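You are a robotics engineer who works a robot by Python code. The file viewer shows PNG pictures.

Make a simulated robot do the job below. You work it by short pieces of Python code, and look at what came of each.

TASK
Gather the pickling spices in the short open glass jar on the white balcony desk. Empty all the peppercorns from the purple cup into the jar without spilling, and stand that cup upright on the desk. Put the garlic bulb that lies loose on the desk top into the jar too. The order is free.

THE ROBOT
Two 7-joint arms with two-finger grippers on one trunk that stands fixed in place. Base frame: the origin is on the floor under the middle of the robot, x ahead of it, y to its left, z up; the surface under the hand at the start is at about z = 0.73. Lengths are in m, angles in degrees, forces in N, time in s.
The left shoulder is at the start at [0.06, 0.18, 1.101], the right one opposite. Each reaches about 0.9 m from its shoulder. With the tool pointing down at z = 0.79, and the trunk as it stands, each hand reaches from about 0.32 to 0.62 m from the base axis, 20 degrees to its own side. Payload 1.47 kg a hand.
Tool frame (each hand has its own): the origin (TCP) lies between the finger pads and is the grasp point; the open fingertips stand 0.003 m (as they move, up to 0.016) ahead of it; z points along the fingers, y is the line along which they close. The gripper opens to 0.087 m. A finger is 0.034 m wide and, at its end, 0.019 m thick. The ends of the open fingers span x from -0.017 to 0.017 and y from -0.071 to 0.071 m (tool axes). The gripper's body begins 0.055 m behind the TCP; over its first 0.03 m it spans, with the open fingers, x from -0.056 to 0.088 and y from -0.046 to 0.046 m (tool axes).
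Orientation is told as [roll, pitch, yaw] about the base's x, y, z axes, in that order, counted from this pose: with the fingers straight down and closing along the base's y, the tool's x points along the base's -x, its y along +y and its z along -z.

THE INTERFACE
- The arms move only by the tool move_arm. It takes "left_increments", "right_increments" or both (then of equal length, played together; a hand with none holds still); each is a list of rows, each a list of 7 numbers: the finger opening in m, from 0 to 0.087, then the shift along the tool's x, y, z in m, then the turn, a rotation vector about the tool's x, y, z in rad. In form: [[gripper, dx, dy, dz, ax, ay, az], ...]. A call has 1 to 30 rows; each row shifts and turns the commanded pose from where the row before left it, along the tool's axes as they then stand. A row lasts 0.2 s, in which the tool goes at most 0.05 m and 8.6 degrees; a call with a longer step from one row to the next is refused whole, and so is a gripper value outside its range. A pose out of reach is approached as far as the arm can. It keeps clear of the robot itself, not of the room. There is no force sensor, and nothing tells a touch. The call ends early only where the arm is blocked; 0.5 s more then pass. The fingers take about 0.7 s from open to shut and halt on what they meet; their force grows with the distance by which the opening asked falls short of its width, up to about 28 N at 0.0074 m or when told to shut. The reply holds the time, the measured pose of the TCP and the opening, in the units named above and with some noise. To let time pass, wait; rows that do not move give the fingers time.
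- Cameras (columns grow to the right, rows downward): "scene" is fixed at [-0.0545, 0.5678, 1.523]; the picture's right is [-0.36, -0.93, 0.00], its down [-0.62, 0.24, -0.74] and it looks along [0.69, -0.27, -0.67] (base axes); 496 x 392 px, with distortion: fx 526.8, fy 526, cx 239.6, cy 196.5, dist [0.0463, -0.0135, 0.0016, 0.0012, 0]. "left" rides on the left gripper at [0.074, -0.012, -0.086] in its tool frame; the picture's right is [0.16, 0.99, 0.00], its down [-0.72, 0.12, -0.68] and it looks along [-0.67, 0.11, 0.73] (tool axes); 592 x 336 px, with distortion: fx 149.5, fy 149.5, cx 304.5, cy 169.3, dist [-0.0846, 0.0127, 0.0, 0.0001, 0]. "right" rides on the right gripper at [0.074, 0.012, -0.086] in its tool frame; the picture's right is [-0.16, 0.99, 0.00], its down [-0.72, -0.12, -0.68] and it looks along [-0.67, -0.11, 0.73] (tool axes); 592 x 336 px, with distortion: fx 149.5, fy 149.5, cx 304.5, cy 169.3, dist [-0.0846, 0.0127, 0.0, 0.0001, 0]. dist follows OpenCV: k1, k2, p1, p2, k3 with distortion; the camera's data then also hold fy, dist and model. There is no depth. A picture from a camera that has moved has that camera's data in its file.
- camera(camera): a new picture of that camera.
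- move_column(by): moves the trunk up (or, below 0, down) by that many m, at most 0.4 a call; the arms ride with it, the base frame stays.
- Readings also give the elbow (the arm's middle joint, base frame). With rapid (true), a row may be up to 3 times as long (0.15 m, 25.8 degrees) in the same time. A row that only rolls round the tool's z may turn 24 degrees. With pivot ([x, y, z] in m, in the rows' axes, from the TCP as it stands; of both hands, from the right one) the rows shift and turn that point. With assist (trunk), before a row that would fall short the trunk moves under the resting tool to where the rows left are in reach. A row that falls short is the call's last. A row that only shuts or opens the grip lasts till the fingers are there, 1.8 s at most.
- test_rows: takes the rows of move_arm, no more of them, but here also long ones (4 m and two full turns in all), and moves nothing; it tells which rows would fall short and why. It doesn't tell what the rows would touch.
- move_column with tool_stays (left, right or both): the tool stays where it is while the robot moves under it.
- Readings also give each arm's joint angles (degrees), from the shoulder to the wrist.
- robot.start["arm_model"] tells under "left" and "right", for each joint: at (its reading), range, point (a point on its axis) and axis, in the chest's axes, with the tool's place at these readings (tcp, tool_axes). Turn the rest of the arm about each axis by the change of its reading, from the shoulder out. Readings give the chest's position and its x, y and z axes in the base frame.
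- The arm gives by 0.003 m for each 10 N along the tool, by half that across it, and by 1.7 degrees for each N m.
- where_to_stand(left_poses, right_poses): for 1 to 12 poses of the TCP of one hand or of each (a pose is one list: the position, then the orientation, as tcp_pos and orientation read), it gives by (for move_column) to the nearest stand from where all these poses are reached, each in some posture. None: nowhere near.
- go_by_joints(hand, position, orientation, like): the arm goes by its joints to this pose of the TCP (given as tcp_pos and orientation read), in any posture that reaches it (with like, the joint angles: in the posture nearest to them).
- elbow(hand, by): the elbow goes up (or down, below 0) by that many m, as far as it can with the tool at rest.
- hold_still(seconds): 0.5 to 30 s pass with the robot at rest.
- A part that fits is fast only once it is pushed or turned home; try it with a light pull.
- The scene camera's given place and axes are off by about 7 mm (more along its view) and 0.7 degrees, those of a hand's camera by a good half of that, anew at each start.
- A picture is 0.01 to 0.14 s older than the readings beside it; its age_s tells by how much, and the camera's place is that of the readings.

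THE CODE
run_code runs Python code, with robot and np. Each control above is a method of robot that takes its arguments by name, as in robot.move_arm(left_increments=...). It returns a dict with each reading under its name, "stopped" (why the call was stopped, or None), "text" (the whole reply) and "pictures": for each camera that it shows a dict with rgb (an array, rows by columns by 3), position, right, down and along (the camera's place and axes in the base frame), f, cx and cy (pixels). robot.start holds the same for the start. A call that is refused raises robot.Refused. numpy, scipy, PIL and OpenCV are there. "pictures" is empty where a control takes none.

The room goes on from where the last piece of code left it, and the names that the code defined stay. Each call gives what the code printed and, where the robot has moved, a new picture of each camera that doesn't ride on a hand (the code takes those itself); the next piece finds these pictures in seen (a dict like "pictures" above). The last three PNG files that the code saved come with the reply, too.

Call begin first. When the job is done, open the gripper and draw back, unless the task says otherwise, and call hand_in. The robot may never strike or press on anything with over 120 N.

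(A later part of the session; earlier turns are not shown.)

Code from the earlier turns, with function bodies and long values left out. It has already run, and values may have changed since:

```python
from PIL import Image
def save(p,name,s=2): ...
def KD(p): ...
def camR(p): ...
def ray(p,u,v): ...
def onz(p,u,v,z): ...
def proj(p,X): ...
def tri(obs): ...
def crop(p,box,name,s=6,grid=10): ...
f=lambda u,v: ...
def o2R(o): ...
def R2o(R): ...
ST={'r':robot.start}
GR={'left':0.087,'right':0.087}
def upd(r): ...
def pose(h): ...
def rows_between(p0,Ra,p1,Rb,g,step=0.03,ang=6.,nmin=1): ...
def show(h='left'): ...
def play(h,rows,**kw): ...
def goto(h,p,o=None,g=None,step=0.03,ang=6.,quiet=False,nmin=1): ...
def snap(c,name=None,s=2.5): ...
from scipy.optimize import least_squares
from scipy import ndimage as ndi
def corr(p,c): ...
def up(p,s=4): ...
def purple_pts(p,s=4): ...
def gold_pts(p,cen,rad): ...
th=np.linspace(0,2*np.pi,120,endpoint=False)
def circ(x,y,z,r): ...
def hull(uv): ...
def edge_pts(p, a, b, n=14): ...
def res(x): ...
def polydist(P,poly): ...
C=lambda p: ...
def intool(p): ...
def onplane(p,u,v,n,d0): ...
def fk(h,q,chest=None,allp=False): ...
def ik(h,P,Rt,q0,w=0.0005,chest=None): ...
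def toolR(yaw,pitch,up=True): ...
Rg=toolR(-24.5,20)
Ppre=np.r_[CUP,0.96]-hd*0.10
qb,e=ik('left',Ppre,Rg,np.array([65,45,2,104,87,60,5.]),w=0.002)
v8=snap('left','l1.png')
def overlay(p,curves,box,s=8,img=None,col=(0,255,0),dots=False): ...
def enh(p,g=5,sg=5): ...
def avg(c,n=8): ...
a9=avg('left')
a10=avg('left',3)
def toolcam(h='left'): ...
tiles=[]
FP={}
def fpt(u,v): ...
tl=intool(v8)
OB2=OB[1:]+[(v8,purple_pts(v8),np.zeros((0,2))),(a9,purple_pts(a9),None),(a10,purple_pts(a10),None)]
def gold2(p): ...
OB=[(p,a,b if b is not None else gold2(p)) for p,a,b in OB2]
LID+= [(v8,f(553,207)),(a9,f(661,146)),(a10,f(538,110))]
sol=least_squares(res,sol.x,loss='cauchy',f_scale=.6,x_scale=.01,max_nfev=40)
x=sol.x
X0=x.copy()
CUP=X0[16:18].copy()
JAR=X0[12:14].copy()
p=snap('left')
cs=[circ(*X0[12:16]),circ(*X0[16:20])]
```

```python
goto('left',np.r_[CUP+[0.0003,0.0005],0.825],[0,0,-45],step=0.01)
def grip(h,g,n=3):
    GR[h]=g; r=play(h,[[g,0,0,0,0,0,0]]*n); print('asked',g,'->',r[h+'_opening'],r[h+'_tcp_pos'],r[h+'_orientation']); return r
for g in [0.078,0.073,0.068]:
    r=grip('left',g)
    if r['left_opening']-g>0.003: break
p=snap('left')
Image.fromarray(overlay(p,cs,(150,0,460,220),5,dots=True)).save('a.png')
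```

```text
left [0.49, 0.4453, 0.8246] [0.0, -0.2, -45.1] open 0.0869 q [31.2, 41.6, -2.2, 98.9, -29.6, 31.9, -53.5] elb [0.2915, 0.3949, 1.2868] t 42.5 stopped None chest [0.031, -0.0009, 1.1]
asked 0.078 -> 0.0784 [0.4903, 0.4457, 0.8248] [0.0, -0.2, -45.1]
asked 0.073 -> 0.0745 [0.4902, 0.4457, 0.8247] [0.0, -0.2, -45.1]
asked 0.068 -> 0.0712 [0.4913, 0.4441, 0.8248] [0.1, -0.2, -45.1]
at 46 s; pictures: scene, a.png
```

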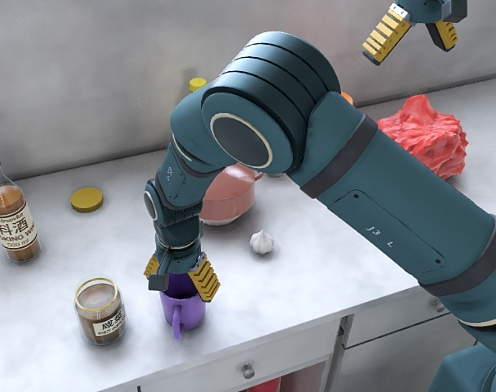

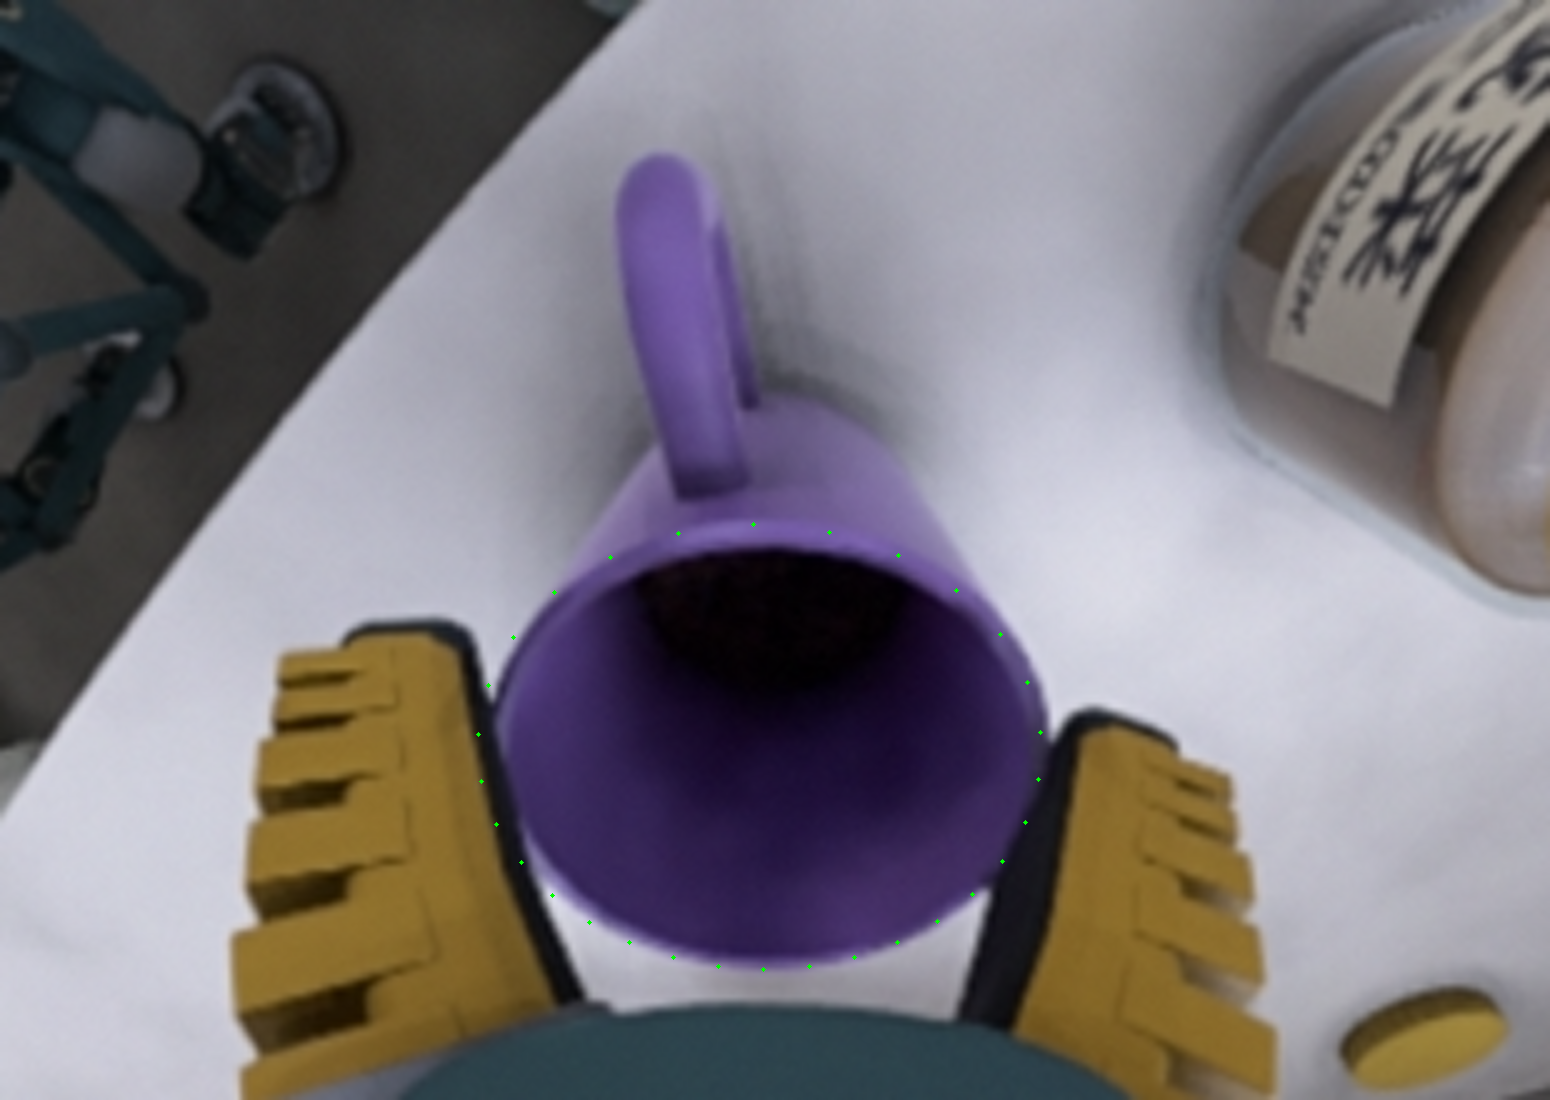

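```python
grip('left',0.064)
p1=snap('left')
play('left',[[0.064,0,0,-0.002,0,0,0]]*3); show()
p2=snap('left')
Image.fromarray(np.hstack([overlay(q,[],(200,10,420,210),4) for q in (p1,p2)])).save('a.png')
```

```text
asked 0.064 -> 0.0699 [0.4916, 0.4437, 0.8252] [-0.2, -0.4, -44.9]
left [0.4923, 0.4437, 0.8312] [-0.5, -0.2, -45.0] open 0.0673 q [31.4, 41.0, -1.6, 98.7, -29.1, 33.1, -54.0] elb [0.284, 0.3964, 1.2923] t 49.3 stopped None chest [0.031, -0.0007, 1.1]
at 49 s; pictures: scene, a.png
```

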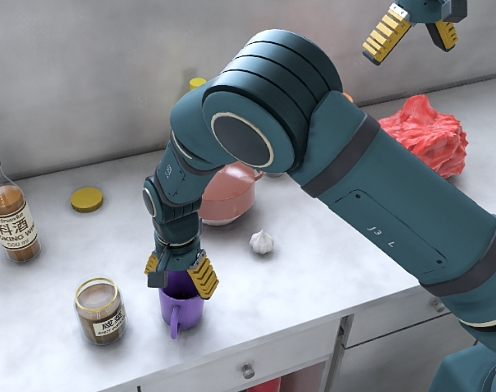

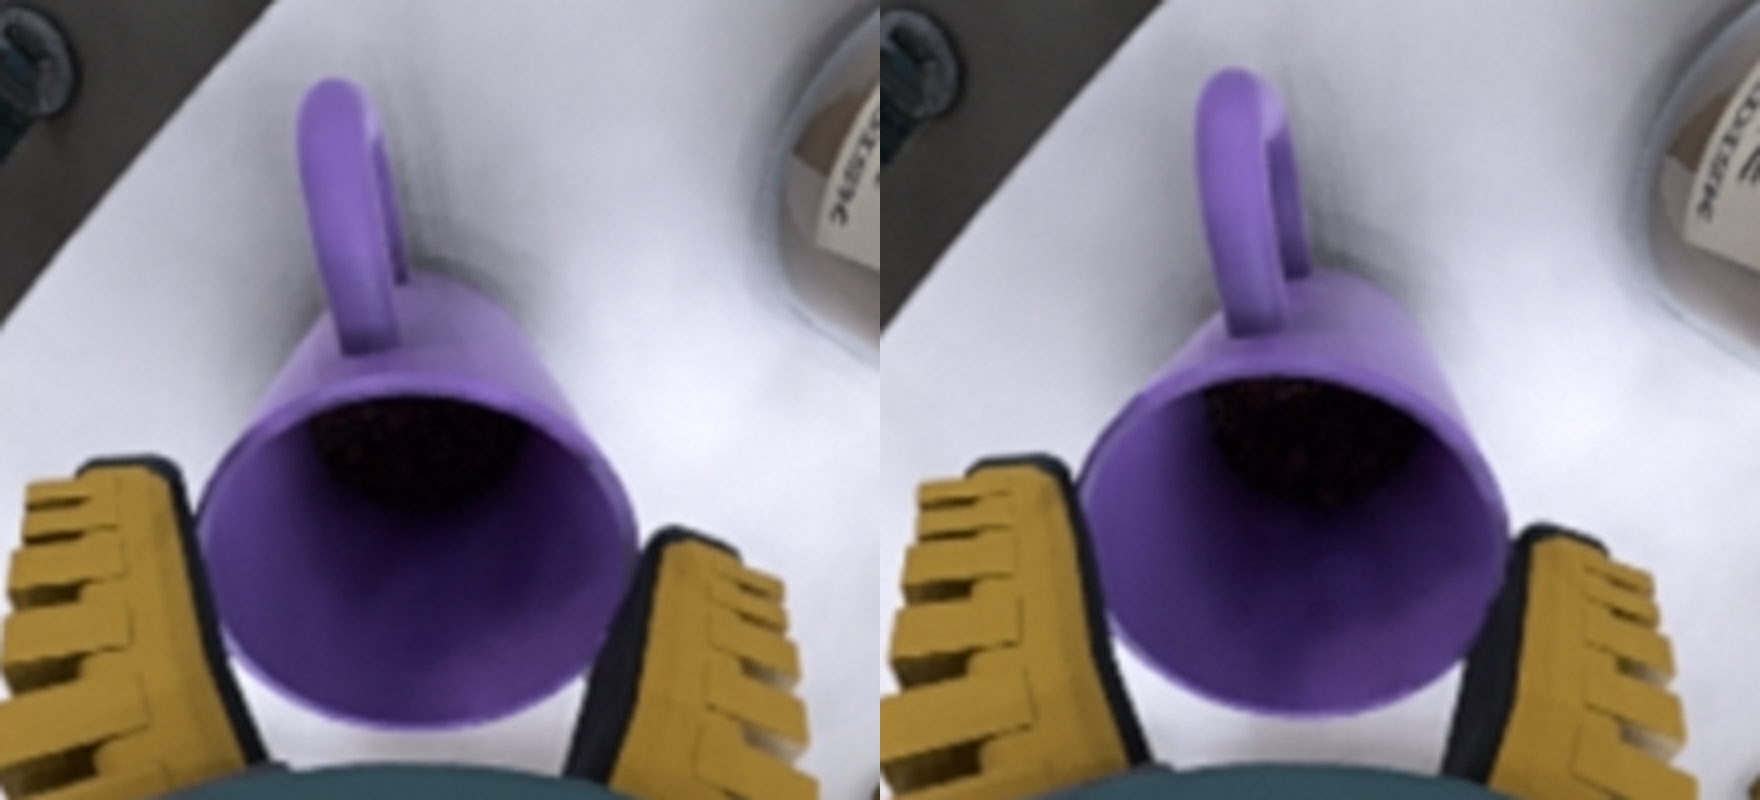

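```python
RT,RB,HC=0.0417,0.0351,0.092
def cupcurves(c,a):
    # c: rim centre, a: unit axis (up)
    e1=np.cross(a,[0.3,0.5,0.81]);e1/=np.linalg.norm(e1);e2=np.cross(a,e1)
    ring=np.cos(th)[:,None]*e1+np.sin(th)[:,None]*e2
    return c+RT*ring, c-a*HC+RB*ring
def cup_pts(p,s=4):
    pts=purple_pts(p,s); a=np.asarray(p['rgb']).astype(float)
    bright=ndi.maximum_filter(a.min(2),5)
    dark=(a.max(2)<45)|((a[...,0]-a[...,2])>40)
    nd=ndi.distance_transform_edt(~dark)
    i=np.clip(np.round(pts).astype(int),0,[a.shape[1]-1,a.shape[0]-1])
    ok=(nd[i[:,1],i[:,0]]>3)&(pts[:,1]>2)
    return pts[ok]
def fitcup(ps,c0,a0,extra=None,prior=0.):
    obs=[(C(p),cup_pts(p)) for p in ps]
    e1=np.cross(a0,[0.3,0.5,0.81]);e1/=np.linalg.norm(e1);e2=np.cross(a0,e1)
    def un(x):
        a=a0+x[3]*e1+x[4]*e2; return c0+x[:3],a/np.linalg.norm(a)
    def r(x):
        t,b=cupcurves(*un(x)); return np.concatenate([polydist(pp,hull(proj(q,np.r_[t,b]))) for q,pp in obs]+[x[:3]*prior*100,x[3:]*prior*5])
    s=least_squares(r,np.zeros(5),loss='cauchy',f_scale=2,x_scale=[.01]*3+[.1]*2)
    s=least_squares(r,s.x,loss='cauchy',f_scale=.6,x_scale=[.01]*3+[.1]*2)
    return (*un(s.x),np.median(np.abs(s.fun)))
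ims=[]
for q in (p,p1,p2):
    c,a,e=fitcup([q],np.r_[CUP,0.826],np.array([0,0,1.])); t,Rt=q['tcp']
    print(c,a,round(e,2),'in tool',Rt.T@(c-t),Rt.T@a)
    ims.append(overlay(q,cupcurves(c,a),(230,20,390,210),4,dots=True))
Image.fromarray(np.hstack(ims)).save('a.png')
```

```text
[0.4927 0.444  0.8261] [0.0096 0.0027 1.    ] 0.46 in tool [-0.0011  0.0009 -0.0013] [-0.0083  0.0104 -0.9999]
[0.4923 0.4438 0.8268] [ 0.0117 -0.0022  0.9999] 0.49 in tool [-0.0005  0.0006 -0.0016] [-0.0168  0.0032 -0.9999]
[0.4905 0.4442 0.8288] [-0.0392 -0.0498  0.998 ] 0.49 in tool [ 0.0016 -0.0009  0.0024] [-0.011  -0.0717 -0.9974]
at 49 s; pictures: a.png
```

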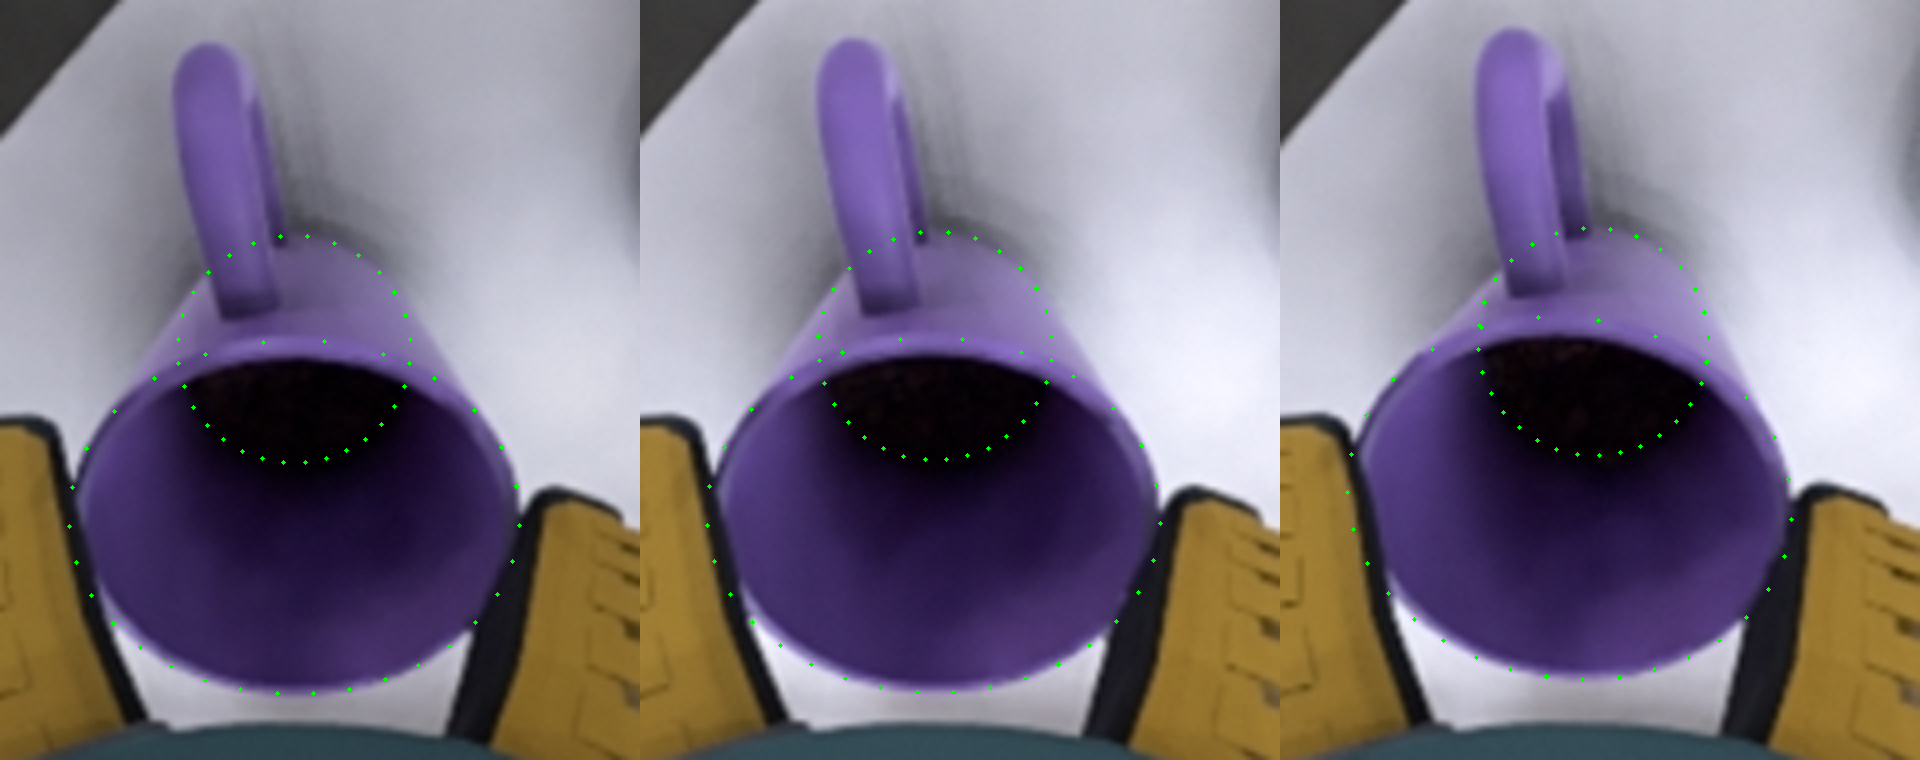

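```python
play('left',[[0.064,0,0,0.001,0,0,0]]*2)
play('left',[[0.068,0,0,0.001,0,0,0],[0.068,0,0,0.001,0,0,0],[0.072,0,0,0.001,0,0,0],[0.076,0,0,0.001,0,0,0],[0.08,0,0,0,0,0,0]]); show()
def cupfit_now(c0,a0=np.array([0,0,1.]),n=1,**kw):
    q=snap('left') if n==1 else avg('left',n); c,a,e=fitcup([q],c0,a0,**kw); t,Rt=q['tcp']
    print('cup',c,a,round(e,2),'in tool',Rt.T@(c-t),Rt.T@a); return q,c,a
q,c,a=cupfit_now(np.r_[CUP,0.826])
grip('left',0.072); grip('left',0.066)
q,c,a=cupfit_now(np.r_[CUP,0.826])
play('left',[[0.066,0,0,0,0,0,-np.radians(5)]]*8); show()
q,c,a=cupfit_now(np.r_[CUP,0.826])
Image.fromarray(overlay(q,cupcurves(c,a),(150,0,460,220),4,dots=True)).save('a.png')
```

```text
left [0.4931, 0.4441, 0.825] [-0.1, -0.1, -44.8] open 0.0801 q [31.2, 41.8, -2.1, 98.3, -29.4, 32.4, -53.5] elb [0.2897, 0.3978, 1.2841] t 51.3 stopped None chest [0.0311, -0.0006, 1.0999]
cup [0.4939 0.4473 0.8258] [0.0096 0.0043 0.9999] 0.58 in tool [ 0.0017  0.0029 -0.0008] [-0.0056  0.0081 -1.    ]
asked 0.072 -> 0.0731 [0.493, 0.444, 0.8253] [-0.1, -0.1, -44.8]
asked 0.066 -> 0.0701 [0.4931, 0.4449, 0.8257] [-0.2, -0.1, -44.8]
cup [0.4925 0.4452 0.8264] [0.0127 0.0035 0.9999] 0.48 in tool [ 0.0006 -0.0002 -0.0007] [-0.0083  0.0079 -0.9999]
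left [0.4915, 0.4429, 0.8253] [-0.1, -0.1, -4.8] open 0.07 q [24.4, 42.1, -11.5, 98.8, -17.8, 30.1, -22.3] elb [0.307, 0.376, 1.2925] t 55.7 stopped None chest [0.031, -0.0008, 1.1]
cup [0.4916 0.4454 0.8269] [ 0.0101 -0.004   0.9999] 0.5 in tool [ 0.0001  0.0025 -0.0016] [-0.0122 -0.0048 -0.9999]
at 56 s; pictures: scene, a.png
```

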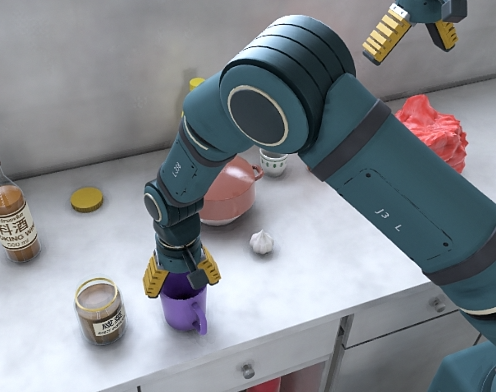

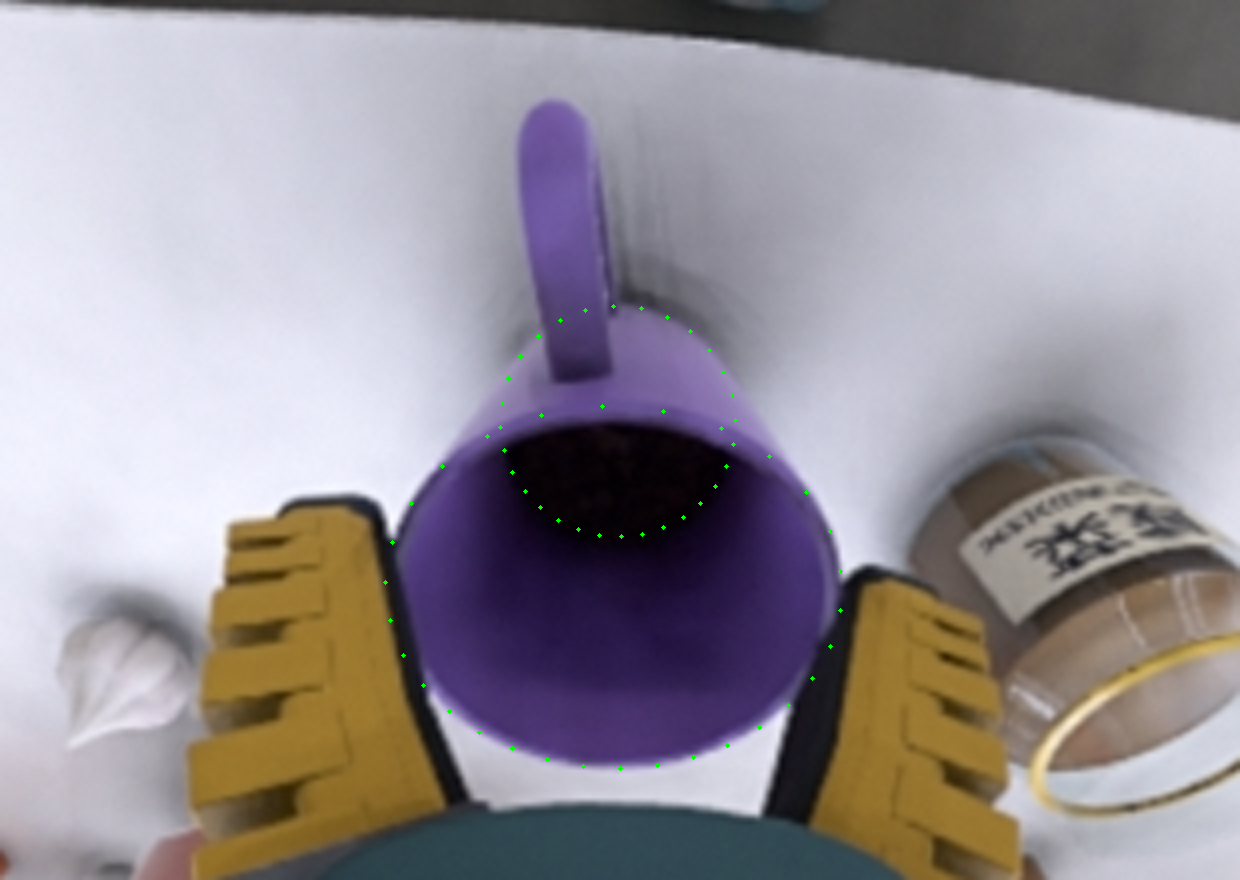

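```python
for i in range(2):
    play('left',[[0.066,0,0,0,0,0,-np.radians(5)]]*12); show()
    q,c,a=cupfit_now(np.r_[CUP,0.826])
    assert a[2]>0.995
grip('left',0.075);grip('left',0.087)
play('left',[[0.087,0,0,-0.015,0,0,0]]*5); show()
q,c,a=cupfit_now(np.r_[CUP,0.826])
Image.fromarray(overlay(q,cupcurves(c,a),(150,0,460,220),4,dots=True)).save('a.png')
```

```text
left [0.4933, 0.445, 0.8262] [-0.2, -0.2, 55.2] open 0.0699 q [14.1, 44.5, -25.8, 98.7, 1.8, 28.8, 22.2] elb [0.3275, 0.3407, 1.2948] t 58.4 stopped None chest [0.0308, -0.0007, 1.1]
cup [0.4927 0.4423 0.8249] [ 0.0021 -0.0006  1.    ] 0.43 in tool [ 0.0026 -0.001   0.0013] [-0.0042 -0.0055 -1.    ]
left [0.4933, 0.4448, 0.8264] [-0.3, 0.2, 115.2] open 0.0699 q [5.1, 48.6, -39.1, 98.8, 22.8, 30.5, 65.7] elb [0.3471, 0.3049, 1.2909] t 61.1 stopped None chest [0.0309, -0.0009, 1.1]
cup [0.4935 0.4429 0.826 ] [-0.0069 -0.0132  0.9999] 0.4 in tool [0.0018 0.0006 0.0004] [ 0.0125  0.0066 -0.9999]
asked 0.075 -> 0.0757 [0.4935, 0.4437, 0.8255] [-0.3, 0.2, 115.3]
asked 0.087 -> 0.0869 [0.4936, 0.4437, 0.8255] [-0.3, 0.2, 115.3]
left [0.4935, 0.4426, 0.9004] [-0.4, 0.2, 115.1] open 0.0869 q [-2.2, 41.0, -45.3, 100.3, 18.6, 37.7, 69.2] elb [0.3195, 0.2829, 1.3366] t 64.9 stopped None chest [0.0311, -0.0007, 1.1]
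cup [0.494  0.442  0.8287] [-0.0084 -0.0096  0.9999] 0.23 in tool [0.0005 0.0003 0.0717] [ 0.0086  0.0047 -1.    ]
at 65 s; pictures: scene, a.png
```

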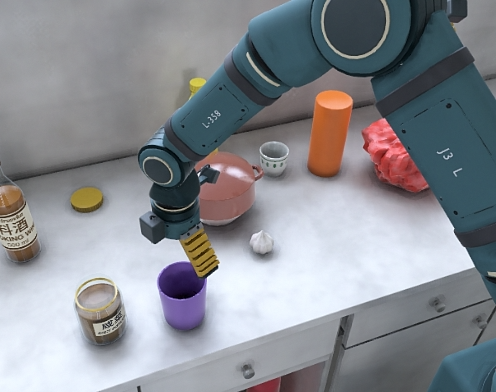

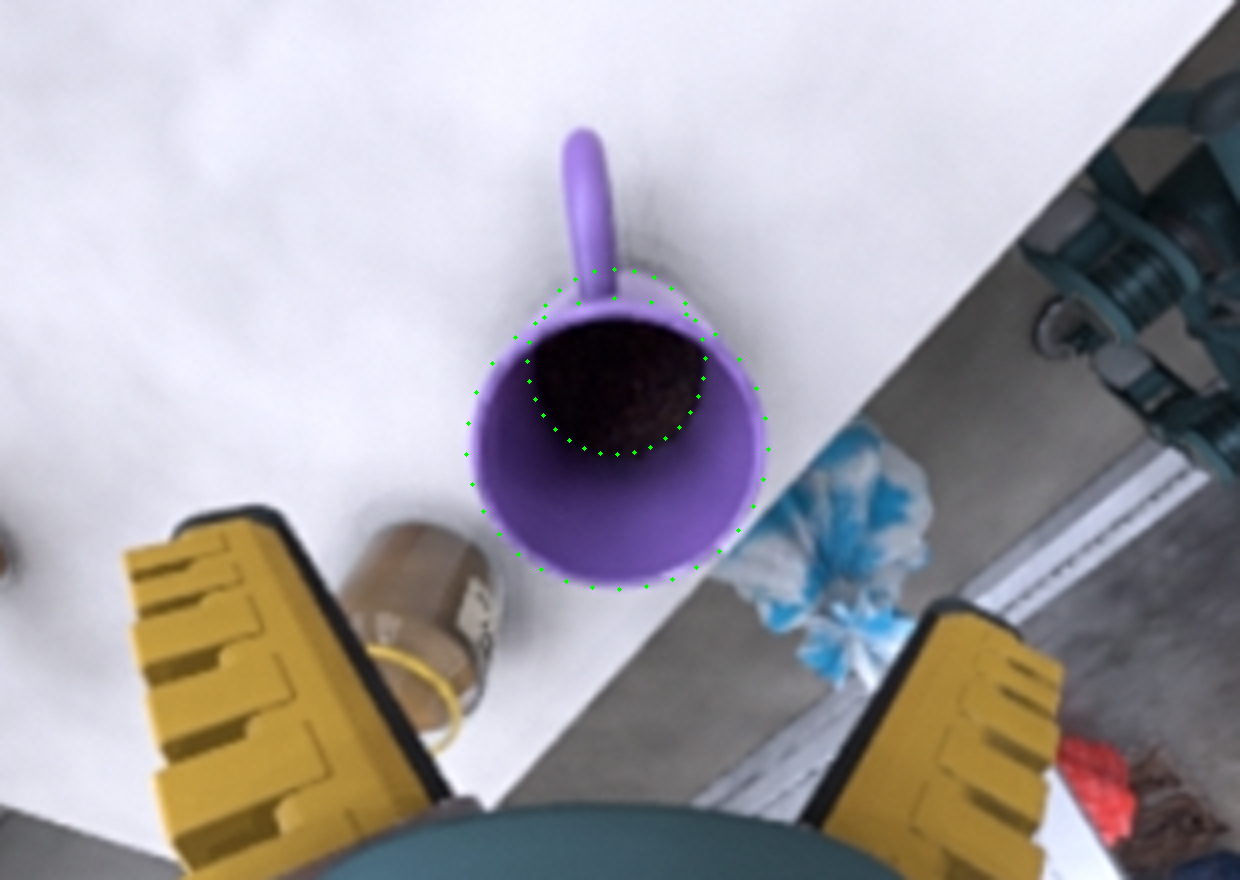

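```python
CUP=np.array([0.4932,0.443])
s1=avg('scene',3); t,Rt=pose('left'); s1t=(t,Rt)
def tp(X): return t+np.array(X)@Rt.T
pts=[tp([[xx,0,zz]]) for xx in (0,-0.03,-0.056,-0.08) for zz in (-0.055,-0.085,-0.115,-0.145)]+[tp([[0.074,-0.012,-0.086]]),tp([[0,0,0]])]
Image.fromarray(overlay(s1,pts,(120,120,240,290),7)).save('a.png')
goto('left',np.r_[CUP,0.93],[0,0,115],quiet=True)
goto('left',np.r_[CUP,0.93],[0,0,70])
s2=avg('scene',3); t,Rt=pose('left'); s2t=(t,Rt)
pts=[tp([[xx,0,zz]]) for xx in (0,-0.03,-0.056,-0.08) for zz in (-0.055,-0.085,-0.115,-0.145)]+[tp([[0.074,-0.012,-0.086]]),tp([[0,0,0]])]
Image.fromarray(overlay(s2,pts,(115,100,235,270),7)).save('b.png')
```

```text
left [0.493, 0.4448, 0.9295] [0.3, -0.1, 69.7] open 0.0869 q [2.3, 34.8, -36.6, 99.9, 4.2, 40.1, 35.0] elb [0.2926, 0.3066, 1.3547] t 67.4 stopped None chest [0.0309, -0.0007, 1.1]
at 67 s; pictures: scene, a.png, b.png
```

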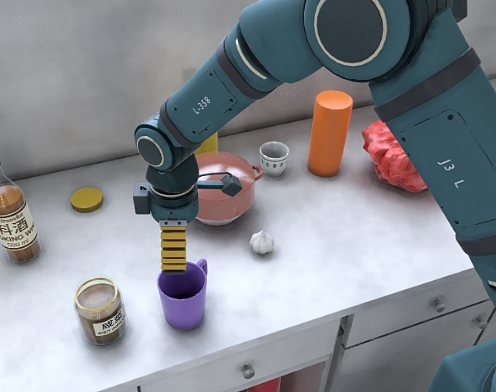

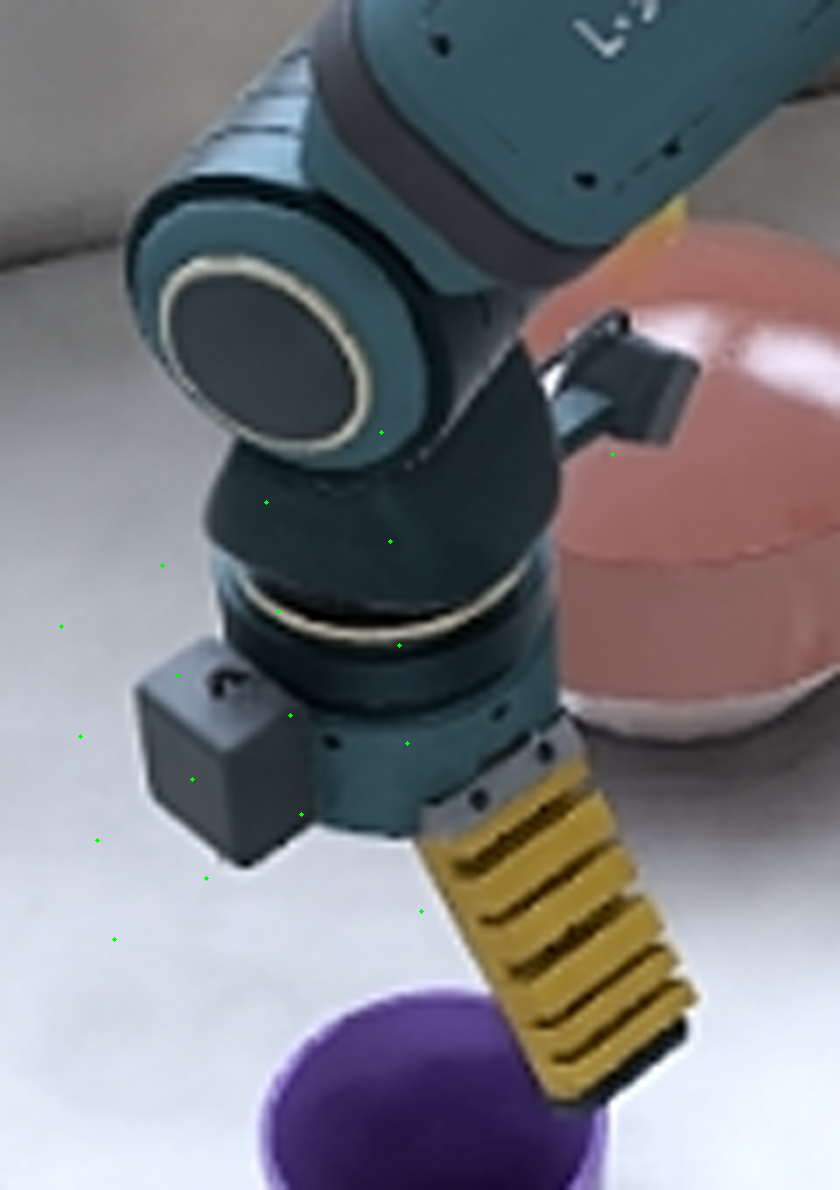

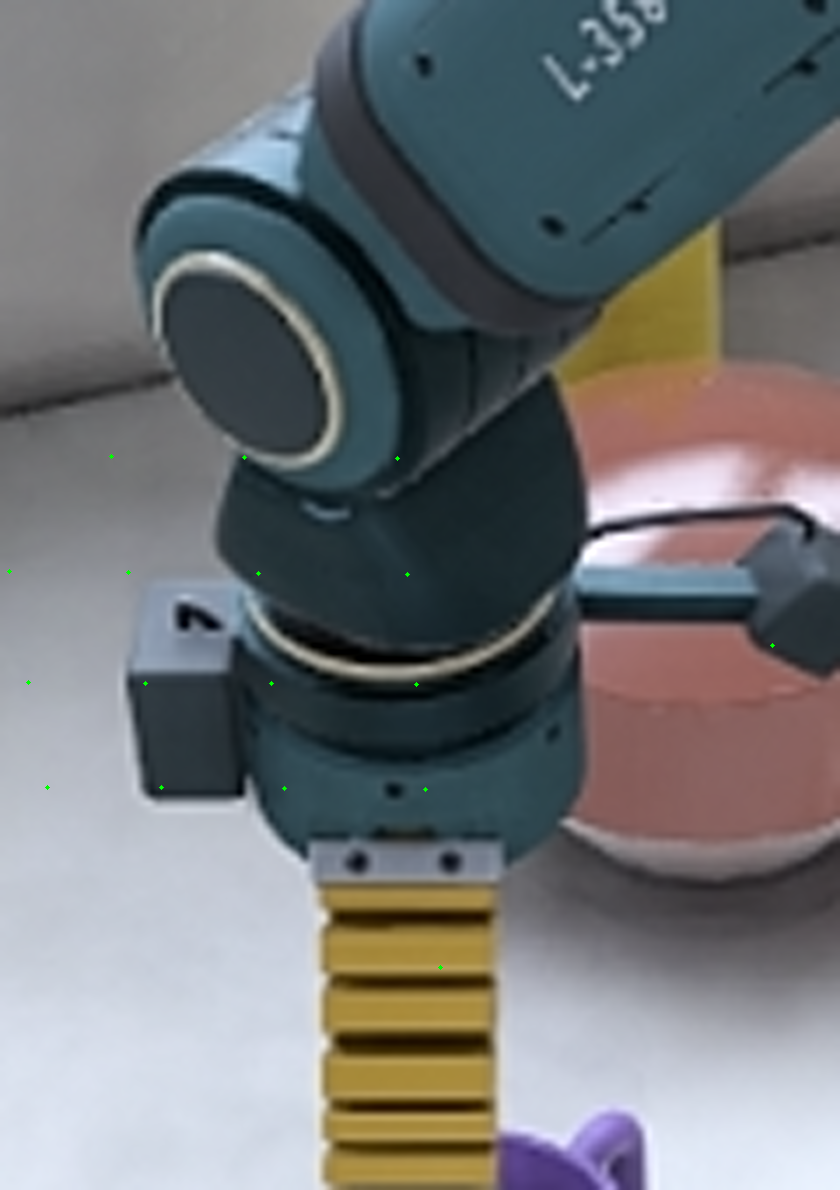

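```python
goto('left',[0.42,0.50,1.0],[0,0,0])
r=upd(robot.go_by_joints(hand='left',position=list(map(float,Ppre)),orientation=list(map(float,R2o(Rg))),like=list(map(float,qb)))); show()
YAW=-20.; hd=np.array([np.cos(np.radians(YAW)),np.sin(np.radians(YAW)),0]); lf=np.array([-hd[1],hd[0],0])
Rb=toolR(YAW,10)
goto('left',np.r_[CUP,0.88]-hd*0.11,Rb)
goto('left',np.r_[CUP,0.80]-hd*0.07,Rb,step=0.02)
upd(robot.hold_still(seconds=0.5)); show()
q,c,a=cupfit_now(np.r_[CUP,0.826],n=3)
Image.fromarray(overlay(q,list(cupcurves(c,a))+[circ(*X0[12:16])],(100,0,460,220),4,dots=True)).save('a.png')
```

```text
left [0.419, 0.4982, 0.9995] [0.0, -0.2, 0.1] open 0.0869 q [17.7, 18.0, -23.2, 104.5, -11.4, 46.4, -32.1] elb [0.1934, 0.3503, 1.3968] t 70.3 stopped None chest [0.031, -0.0007, 1.1]
left [0.4014, 0.4869, 0.9611] [0.8, 69.9, 156.6] open 0.0869 q [63.5, 26.3, -2.1, 117.8, 80.4, 64.3, 20.1] elb [0.1481, 0.45, 1.332] t 73.1 stopped None chest [0.0303, 0.001, 1.1009]
left [0.3905, 0.4775, 0.8783] [-2.1, 80.3, 157.7] open 0.0869 q [70.9, 42.3, 1.7, 115.6, 87.8, 72.4, 3.1] elb [0.1481, 0.5054, 1.2432] t 74.1 stopped None chest [0.0299, -0.0002, 1.099]
left [0.4278, 0.4689, 0.7984] [1.6, 79.7, 161.4] open 0.0869 q [68.3, 55.3, 3.0, 105.8, 91.0, 69.7, 0.4] elb [0.1769, 0.5189, 1.165] t 75.4 stopped None chest [0.0302, 0.0, 1.099]
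left [0.4274, 0.4689, 0.7988] [1.5, 79.8, 161.2] open 0.0869 q [68.3, 55.2, 3.0, 105.9, 91.0, 69.6, 0.3] elb [0.1802, 0.5184, 1.166] t 75.9 stopped None chest [0.03, -0.0002, 1.099]
cup [0.492  0.4439 0.826 ] [-0.0023  0.0037  1.    ] 0.17 in tool [0.039  0.0012 0.0634] [ 0.9836  0.002  -0.1804]
at 76 s; pictures: scene, a.png
```

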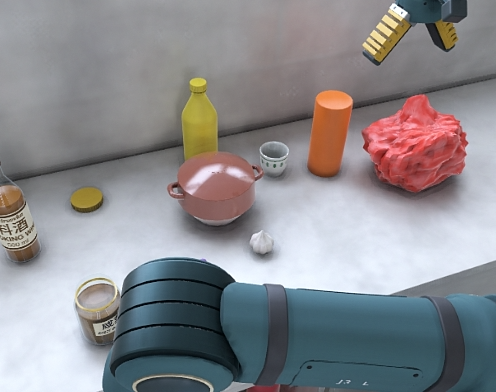

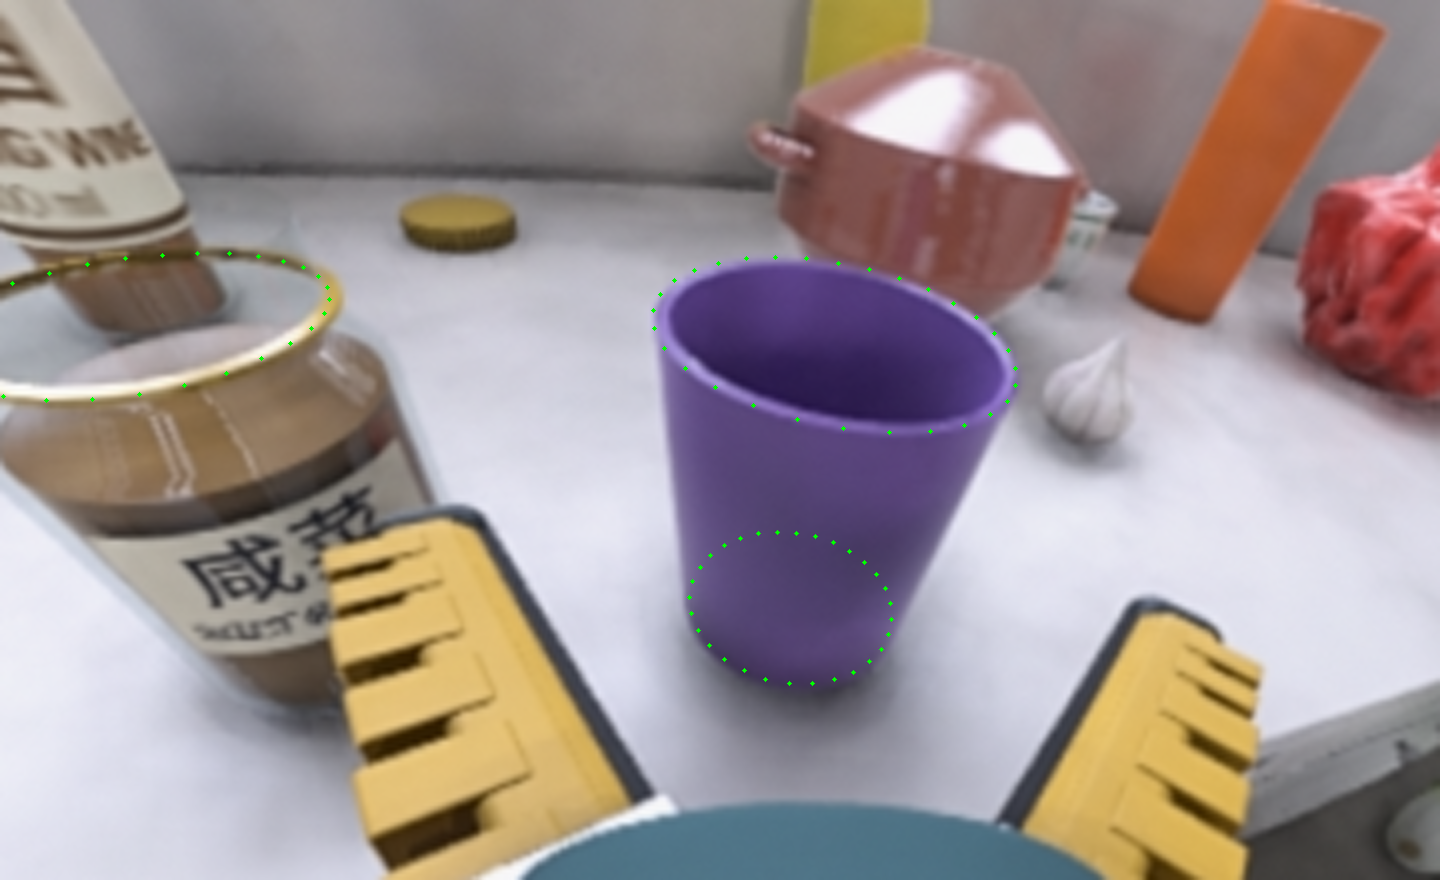

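```python
CUP=np.array([0.4924,0.4435])
Pgr=np.r_[CUP,0.787]-hd*0.010
goto('left',Pgr-hd*0.02,Rb,step=0.015)
goto('left',Pgr,Rb,step=0.007)
q,c,a=cupfit_now(np.r_[CUP,0.826])
for g in [0.074,0.068,0.063,0.058,0.052]:
    r=grip('left',g,2)
q,c,a=cupfit_now(np.r_[CUP,0.826])
Image.fromarray(overlay(q,list(cupcurves(c,a)),(130,0,460,220),4,dots=True)).save('a.png')
```

```text
left [0.4633, 0.4543, 0.7897] [-1.0, 79.8, 159.0] open 0.0869 q [65.4, 57.9, 5.1, 103.8, 94.9, 66.7, -1.1] elb [0.1987, 0.516, 1.1506] t 77.0 stopped None chest [0.0299, -0.0002, 1.099]
left [0.4834, 0.4472, 0.7855] [-1.2, 80.3, 159.2] open 0.0869 q [63.9, 59.4, 6.2, 101.9, 96.5, 65.6, -1.1] elb [0.2093, 0.513, 1.1448] t 78.1 stopped None chest [0.0301, -0.0002, 1.099]
cup [0.4921 0.4454 0.8266] [-0.0071  0.0076  0.9999] 0.43 in tool [ 0.042  -0.0013  0.0017] [ 0.9841 -0.0083 -0.1776]
asked 0.074 -> 0.0745 [0.4834, 0.4472, 0.786] [-1.2, 80.3, 159.1]
asked 0.068 -> 0.0702 [0.4834, 0.4472, 0.7859] [-1.2, 80.3, 159.1]
asked 0.063 -> 0.0702 [0.4833, 0.4473, 0.7859] [-1.0, 80.3, 159.3]
asked 0.058 -> 0.0702 [0.4833, 0.4473, 0.7859] [-1.0, 80.3, 159.2]
asked 0.052 -> 0.0702 [0.4833, 0.4473, 0.7859] [-1.0, 80.3, 159.3]
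cup [0.4922 0.4455 0.8267] [-0.0059  0.0095  0.9999] 0.29 in tool [ 0.0417 -0.0014  0.002 ] [ 0.9842 -0.0099 -0.177 ]
at 82 s; pictures: scene, a.png
```

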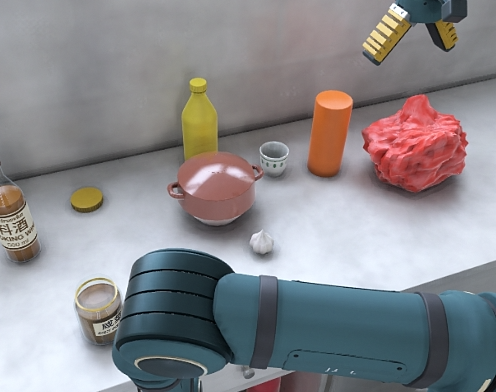

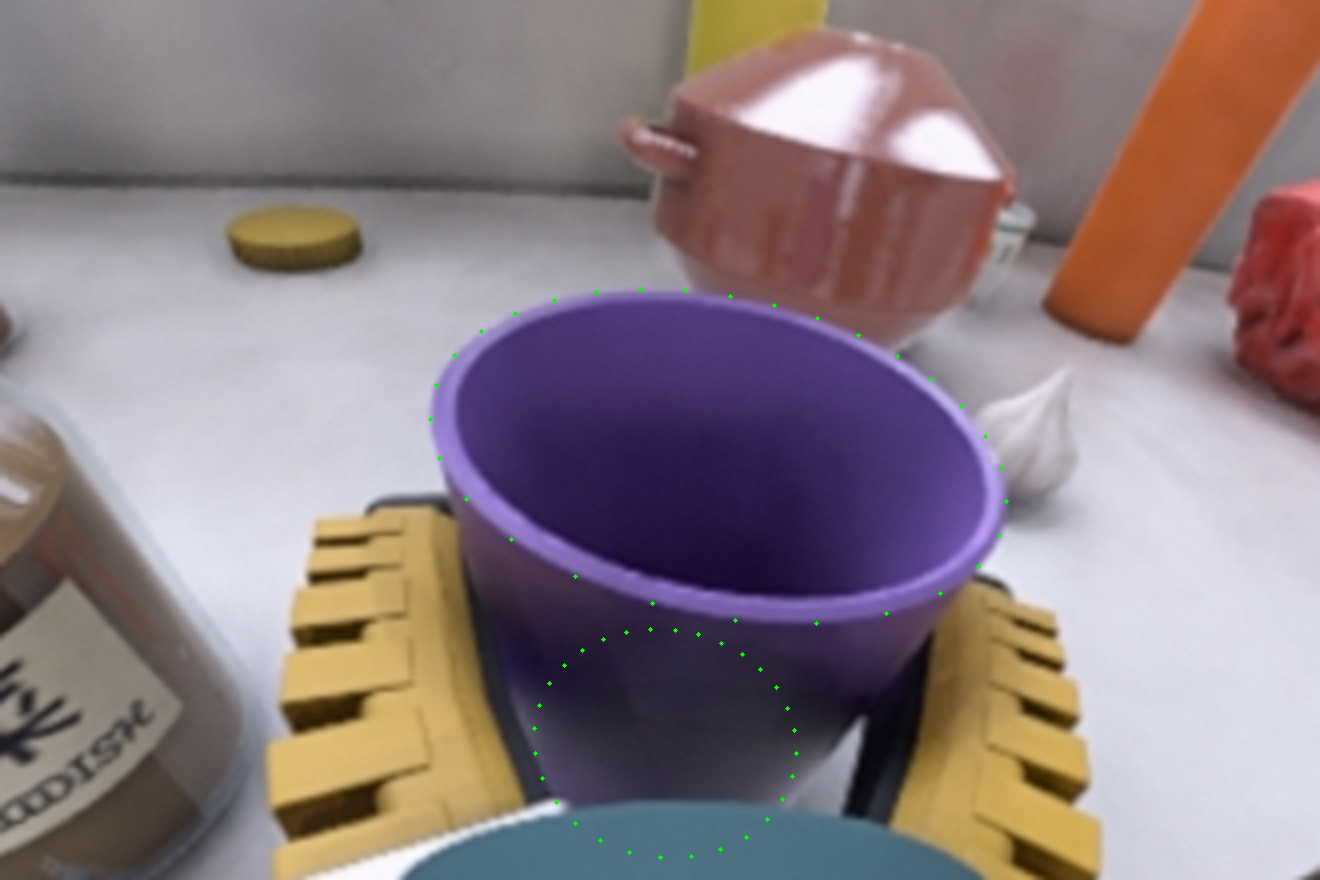

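```python
qg=q; cg,ag=c,a
def intool_cup(n=1,c_t=None,a_t=None):
    t,Rt=pose('left'); 
    q=snap('left') if n==1 else avg('left',n)
    c,a,e=fitcup([q],t+Rt@CT,Rt@AT,prior=0.3); ct,at=Rt.T@(c-t),Rt.T@a
    print('cup in tool',ct,at,round(e,2),'open',ST['r']['left_opening']); return q,c,a
CT=np.array([0.0417,-0.0014,0.002]); AT=np.array([0.9842,-0.0099,-0.177])
t,Rt=pose('left')
play('left',[[0.052,*(Rt.T@[0,0,0.003]),0,0,0]]*4); show()
q1,c,a=intool_cup()
upd(robot.hold_still(seconds=5)); show()
q2,c,a=intool_cup()
Image.fromarray(np.hstack([overlay(z,[],(190,55,420,215),3) for z in (qg,q1,q2)])).save('a.png')
```

```text
left [0.4834, 0.4462, 0.7979] [-1.2, 80.3, 159.1] open 0.0865 q [63.8, 57.4, 6.4, 103.7, 96.8, 65.3, -0.9] elb [0.2085, 0.5146, 1.1552] t 83.3 stopped None chest [0.0301, -0.0002, 1.099]
cup in tool [ 0.0288 -0.0002  0.0031] [ 0.9841 -0.0062 -0.1773] 0.23 open 0.0865
left [0.4835, 0.4463, 0.7978] [-1.3, 80.3, 159.0] open 0.0729 q [63.8, 57.5, 6.4, 103.7, 96.8, 65.3, -1.0] elb [0.2085, 0.5146, 1.1552] t 88.9 stopped None chest [0.0301, -0.0002, 1.099]
cup in tool [ 0.0288 -0.0011  0.0028] [ 0.9834 -0.0078 -0.1815] 0.12 open 0.0729
at 89 s; pictures: scene
```

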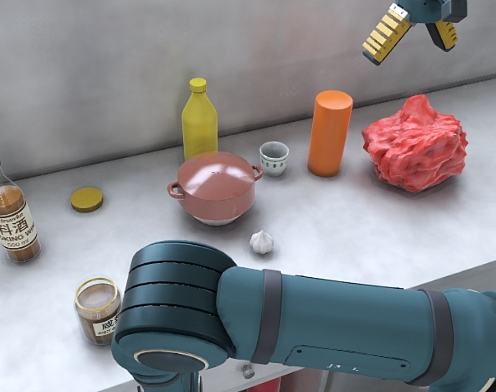

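```python
q3=snap('left')
Image.fromarray(np.vstack([np.hstack([overlay(z,[],(180,55,430,215),3) for z in zz]) for zz in ((qg,q1),(q2,q3))])).save('g1.png')
print(ST['r']['text'])
```

```text
time: 88.9
left_tcp_pos: [0.4835, 0.4463, 0.7978]
left_orientation: [-1.3, 80.3, 159.0]
left_opening: 0.0729
left_joint angles: [63.8, 57.5, 6.4, 103.7, 96.8, 65.3, -1.0]
left_elbow: [0.2085, 0.5146, 1.1552]
right_tcp_pos: [0.5478, 0.0439, 1.1487]
right_orientation: [-0.1, 0.1, 0.0]
right_opening: 0.0868
right_joint angles: [-33.2, 37.6, -3.6, 79.0, -15.6, 74.4, 35.8]
right_elbow: [0.2739, -0.1432, 1.3965]
trunk travel left (down, up): [-0.1, 0.13]
chest position: [0.0301, -0.0002, 1.099]
chest axes: [[1.0, 0.0, 0.0], [0.0, 1.0, 0.0], [0.0, 0.0, 1.0]]
at 89 s; pictures: g1.png
```

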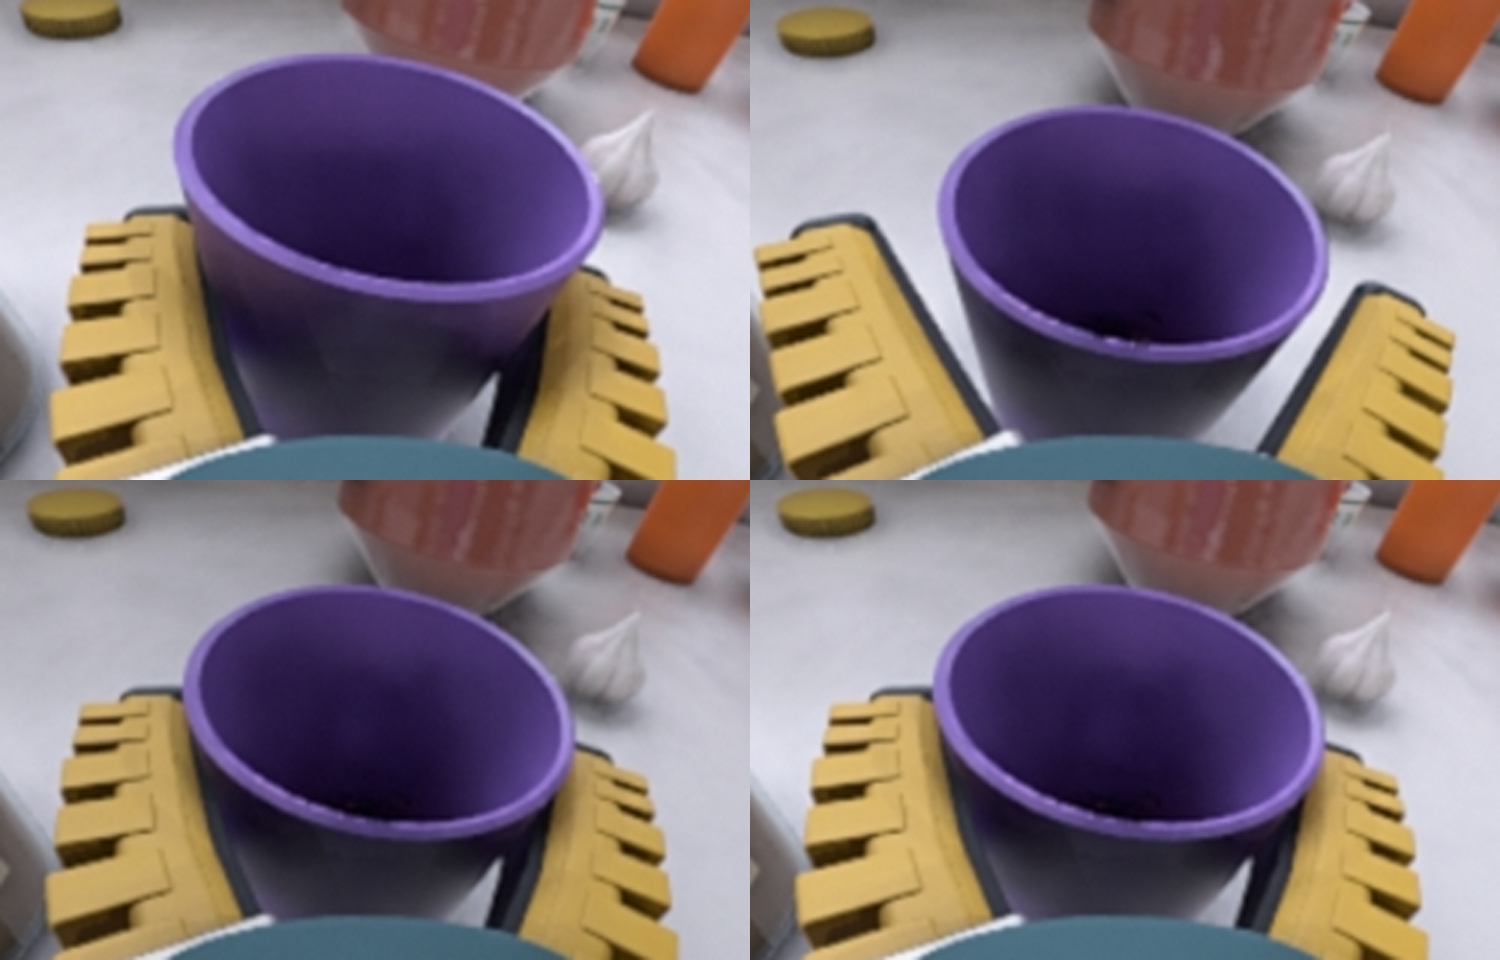

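```python
for i in range(3):
    r=play('left',[[0.052,0,0,0,0,0,0]]); print(r['time'],r['left_opening'])
grip('left',0.083)
goto('left',Pgr,Rb,step=0.007)
for g in [0.074,0.068,0.063,0.058,0.052]:
    r=grip('left',g,2)
q0,c,a=intool_cup()
t,Rt=pose('left')
r=play('left',[[0.052,*map(float,Rt.T@[0,0,0.002]),0,0,0]]*3); print(r['text'])
q1,c,a=intool_cup()
for i in range(4):
    r=upd(robot.hold_still(seconds=0.5)); print(r['time'],r['left_opening'])
q2,c,a=intool_cup()
Image.fromarray(np.hstack([overlay(z,[],(190,55,420,215),3) for z in (q0,q1,q2)])).save('g2.png')
```

```text
89.1 0.0729
89.4 0.0729
89.7 0.0729
asked 0.083 -> 0.0832 [0.4834, 0.4463, 0.7977] [-1.3, 80.3, 159.0]
left [0.4834, 0.447, 0.788] [1.3, 79.8, 161.0] open 0.0832 q [63.6, 58.8, 6.0, 102.0, 95.9, 65.1, 0.1] elb [0.2115, 0.5125, 1.1464] t 91.7 stopped None chest [0.0301, -0.0002, 1.099]
asked 0.074 -> 0.0751 [0.4833, 0.4469, 0.788] [1.3, 79.8, 161.0]
asked 0.068 -> 0.0714 [0.4833, 0.447, 0.7879] [1.0, 79.8, 160.8]
asked 0.063 -> 0.0718 [0.4833, 0.447, 0.7879] [1.0, 79.8, 160.7]
asked 0.058 -> 0.0718 [0.4833, 0.447, 0.7879] [1.0, 79.8, 160.7]
asked 0.052 -> 0.0718 [0.4833, 0.447, 0.7879] [1.0, 79.8, 160.7]
cup in tool [ 0.0388 -0.002   0.002 ] [ 0.9828 -0.0023 -0.1848] 0.17 open 0.0718
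time: 96.6
left_tcp_pos: [0.4834, 0.4482, 0.7934]
left_orientation: [1.1, 79.7, 160.9]
left_opening: 0.0718
left_joint angles: [63.6, 57.9, 6.1, 102.8, 96.1, 65.0, 0.1]
left_elbow: [0.207, 0.5107, 1.1509]
right_tcp_pos: [0.5479, 0.0439, 1.1487]
right_orientation: [-0.1, 0.1, 0.0]
right_opening: 0.0868
right_joint angles: [-33.2, 37.6, -3.6, 79.0, -15.6, 74.4, 35.8]
right_elbow: [0.2739, -0.1432, 1.3965]
left joints allow a turn about the tool's z of: [170.0, -170.0]
trunk travel left (down, up): [-0.1, 0.13]
chest position: [0.0301, -0.0002, 1.099]
chest axes: [[1.0, 0.0, 0.0], [0.0, 1.0, 0.0], [0.0, 0.0, 1.0]]
cup in tool [ 0.0382 -0.0002  0.0029] [ 0.9826 -0.0023 -0.1859] 0.26 open 0.0718
97.1 0.0718
97.6 0.0718
98.1 0.0718
98.7 0.0718
cup in tool [ 0.0383 -0.0002  0.0027] [ 0.9829 -0.0013 -0.184 ] 0.22 open 0.0718
at 99 s; pictures: scene
```

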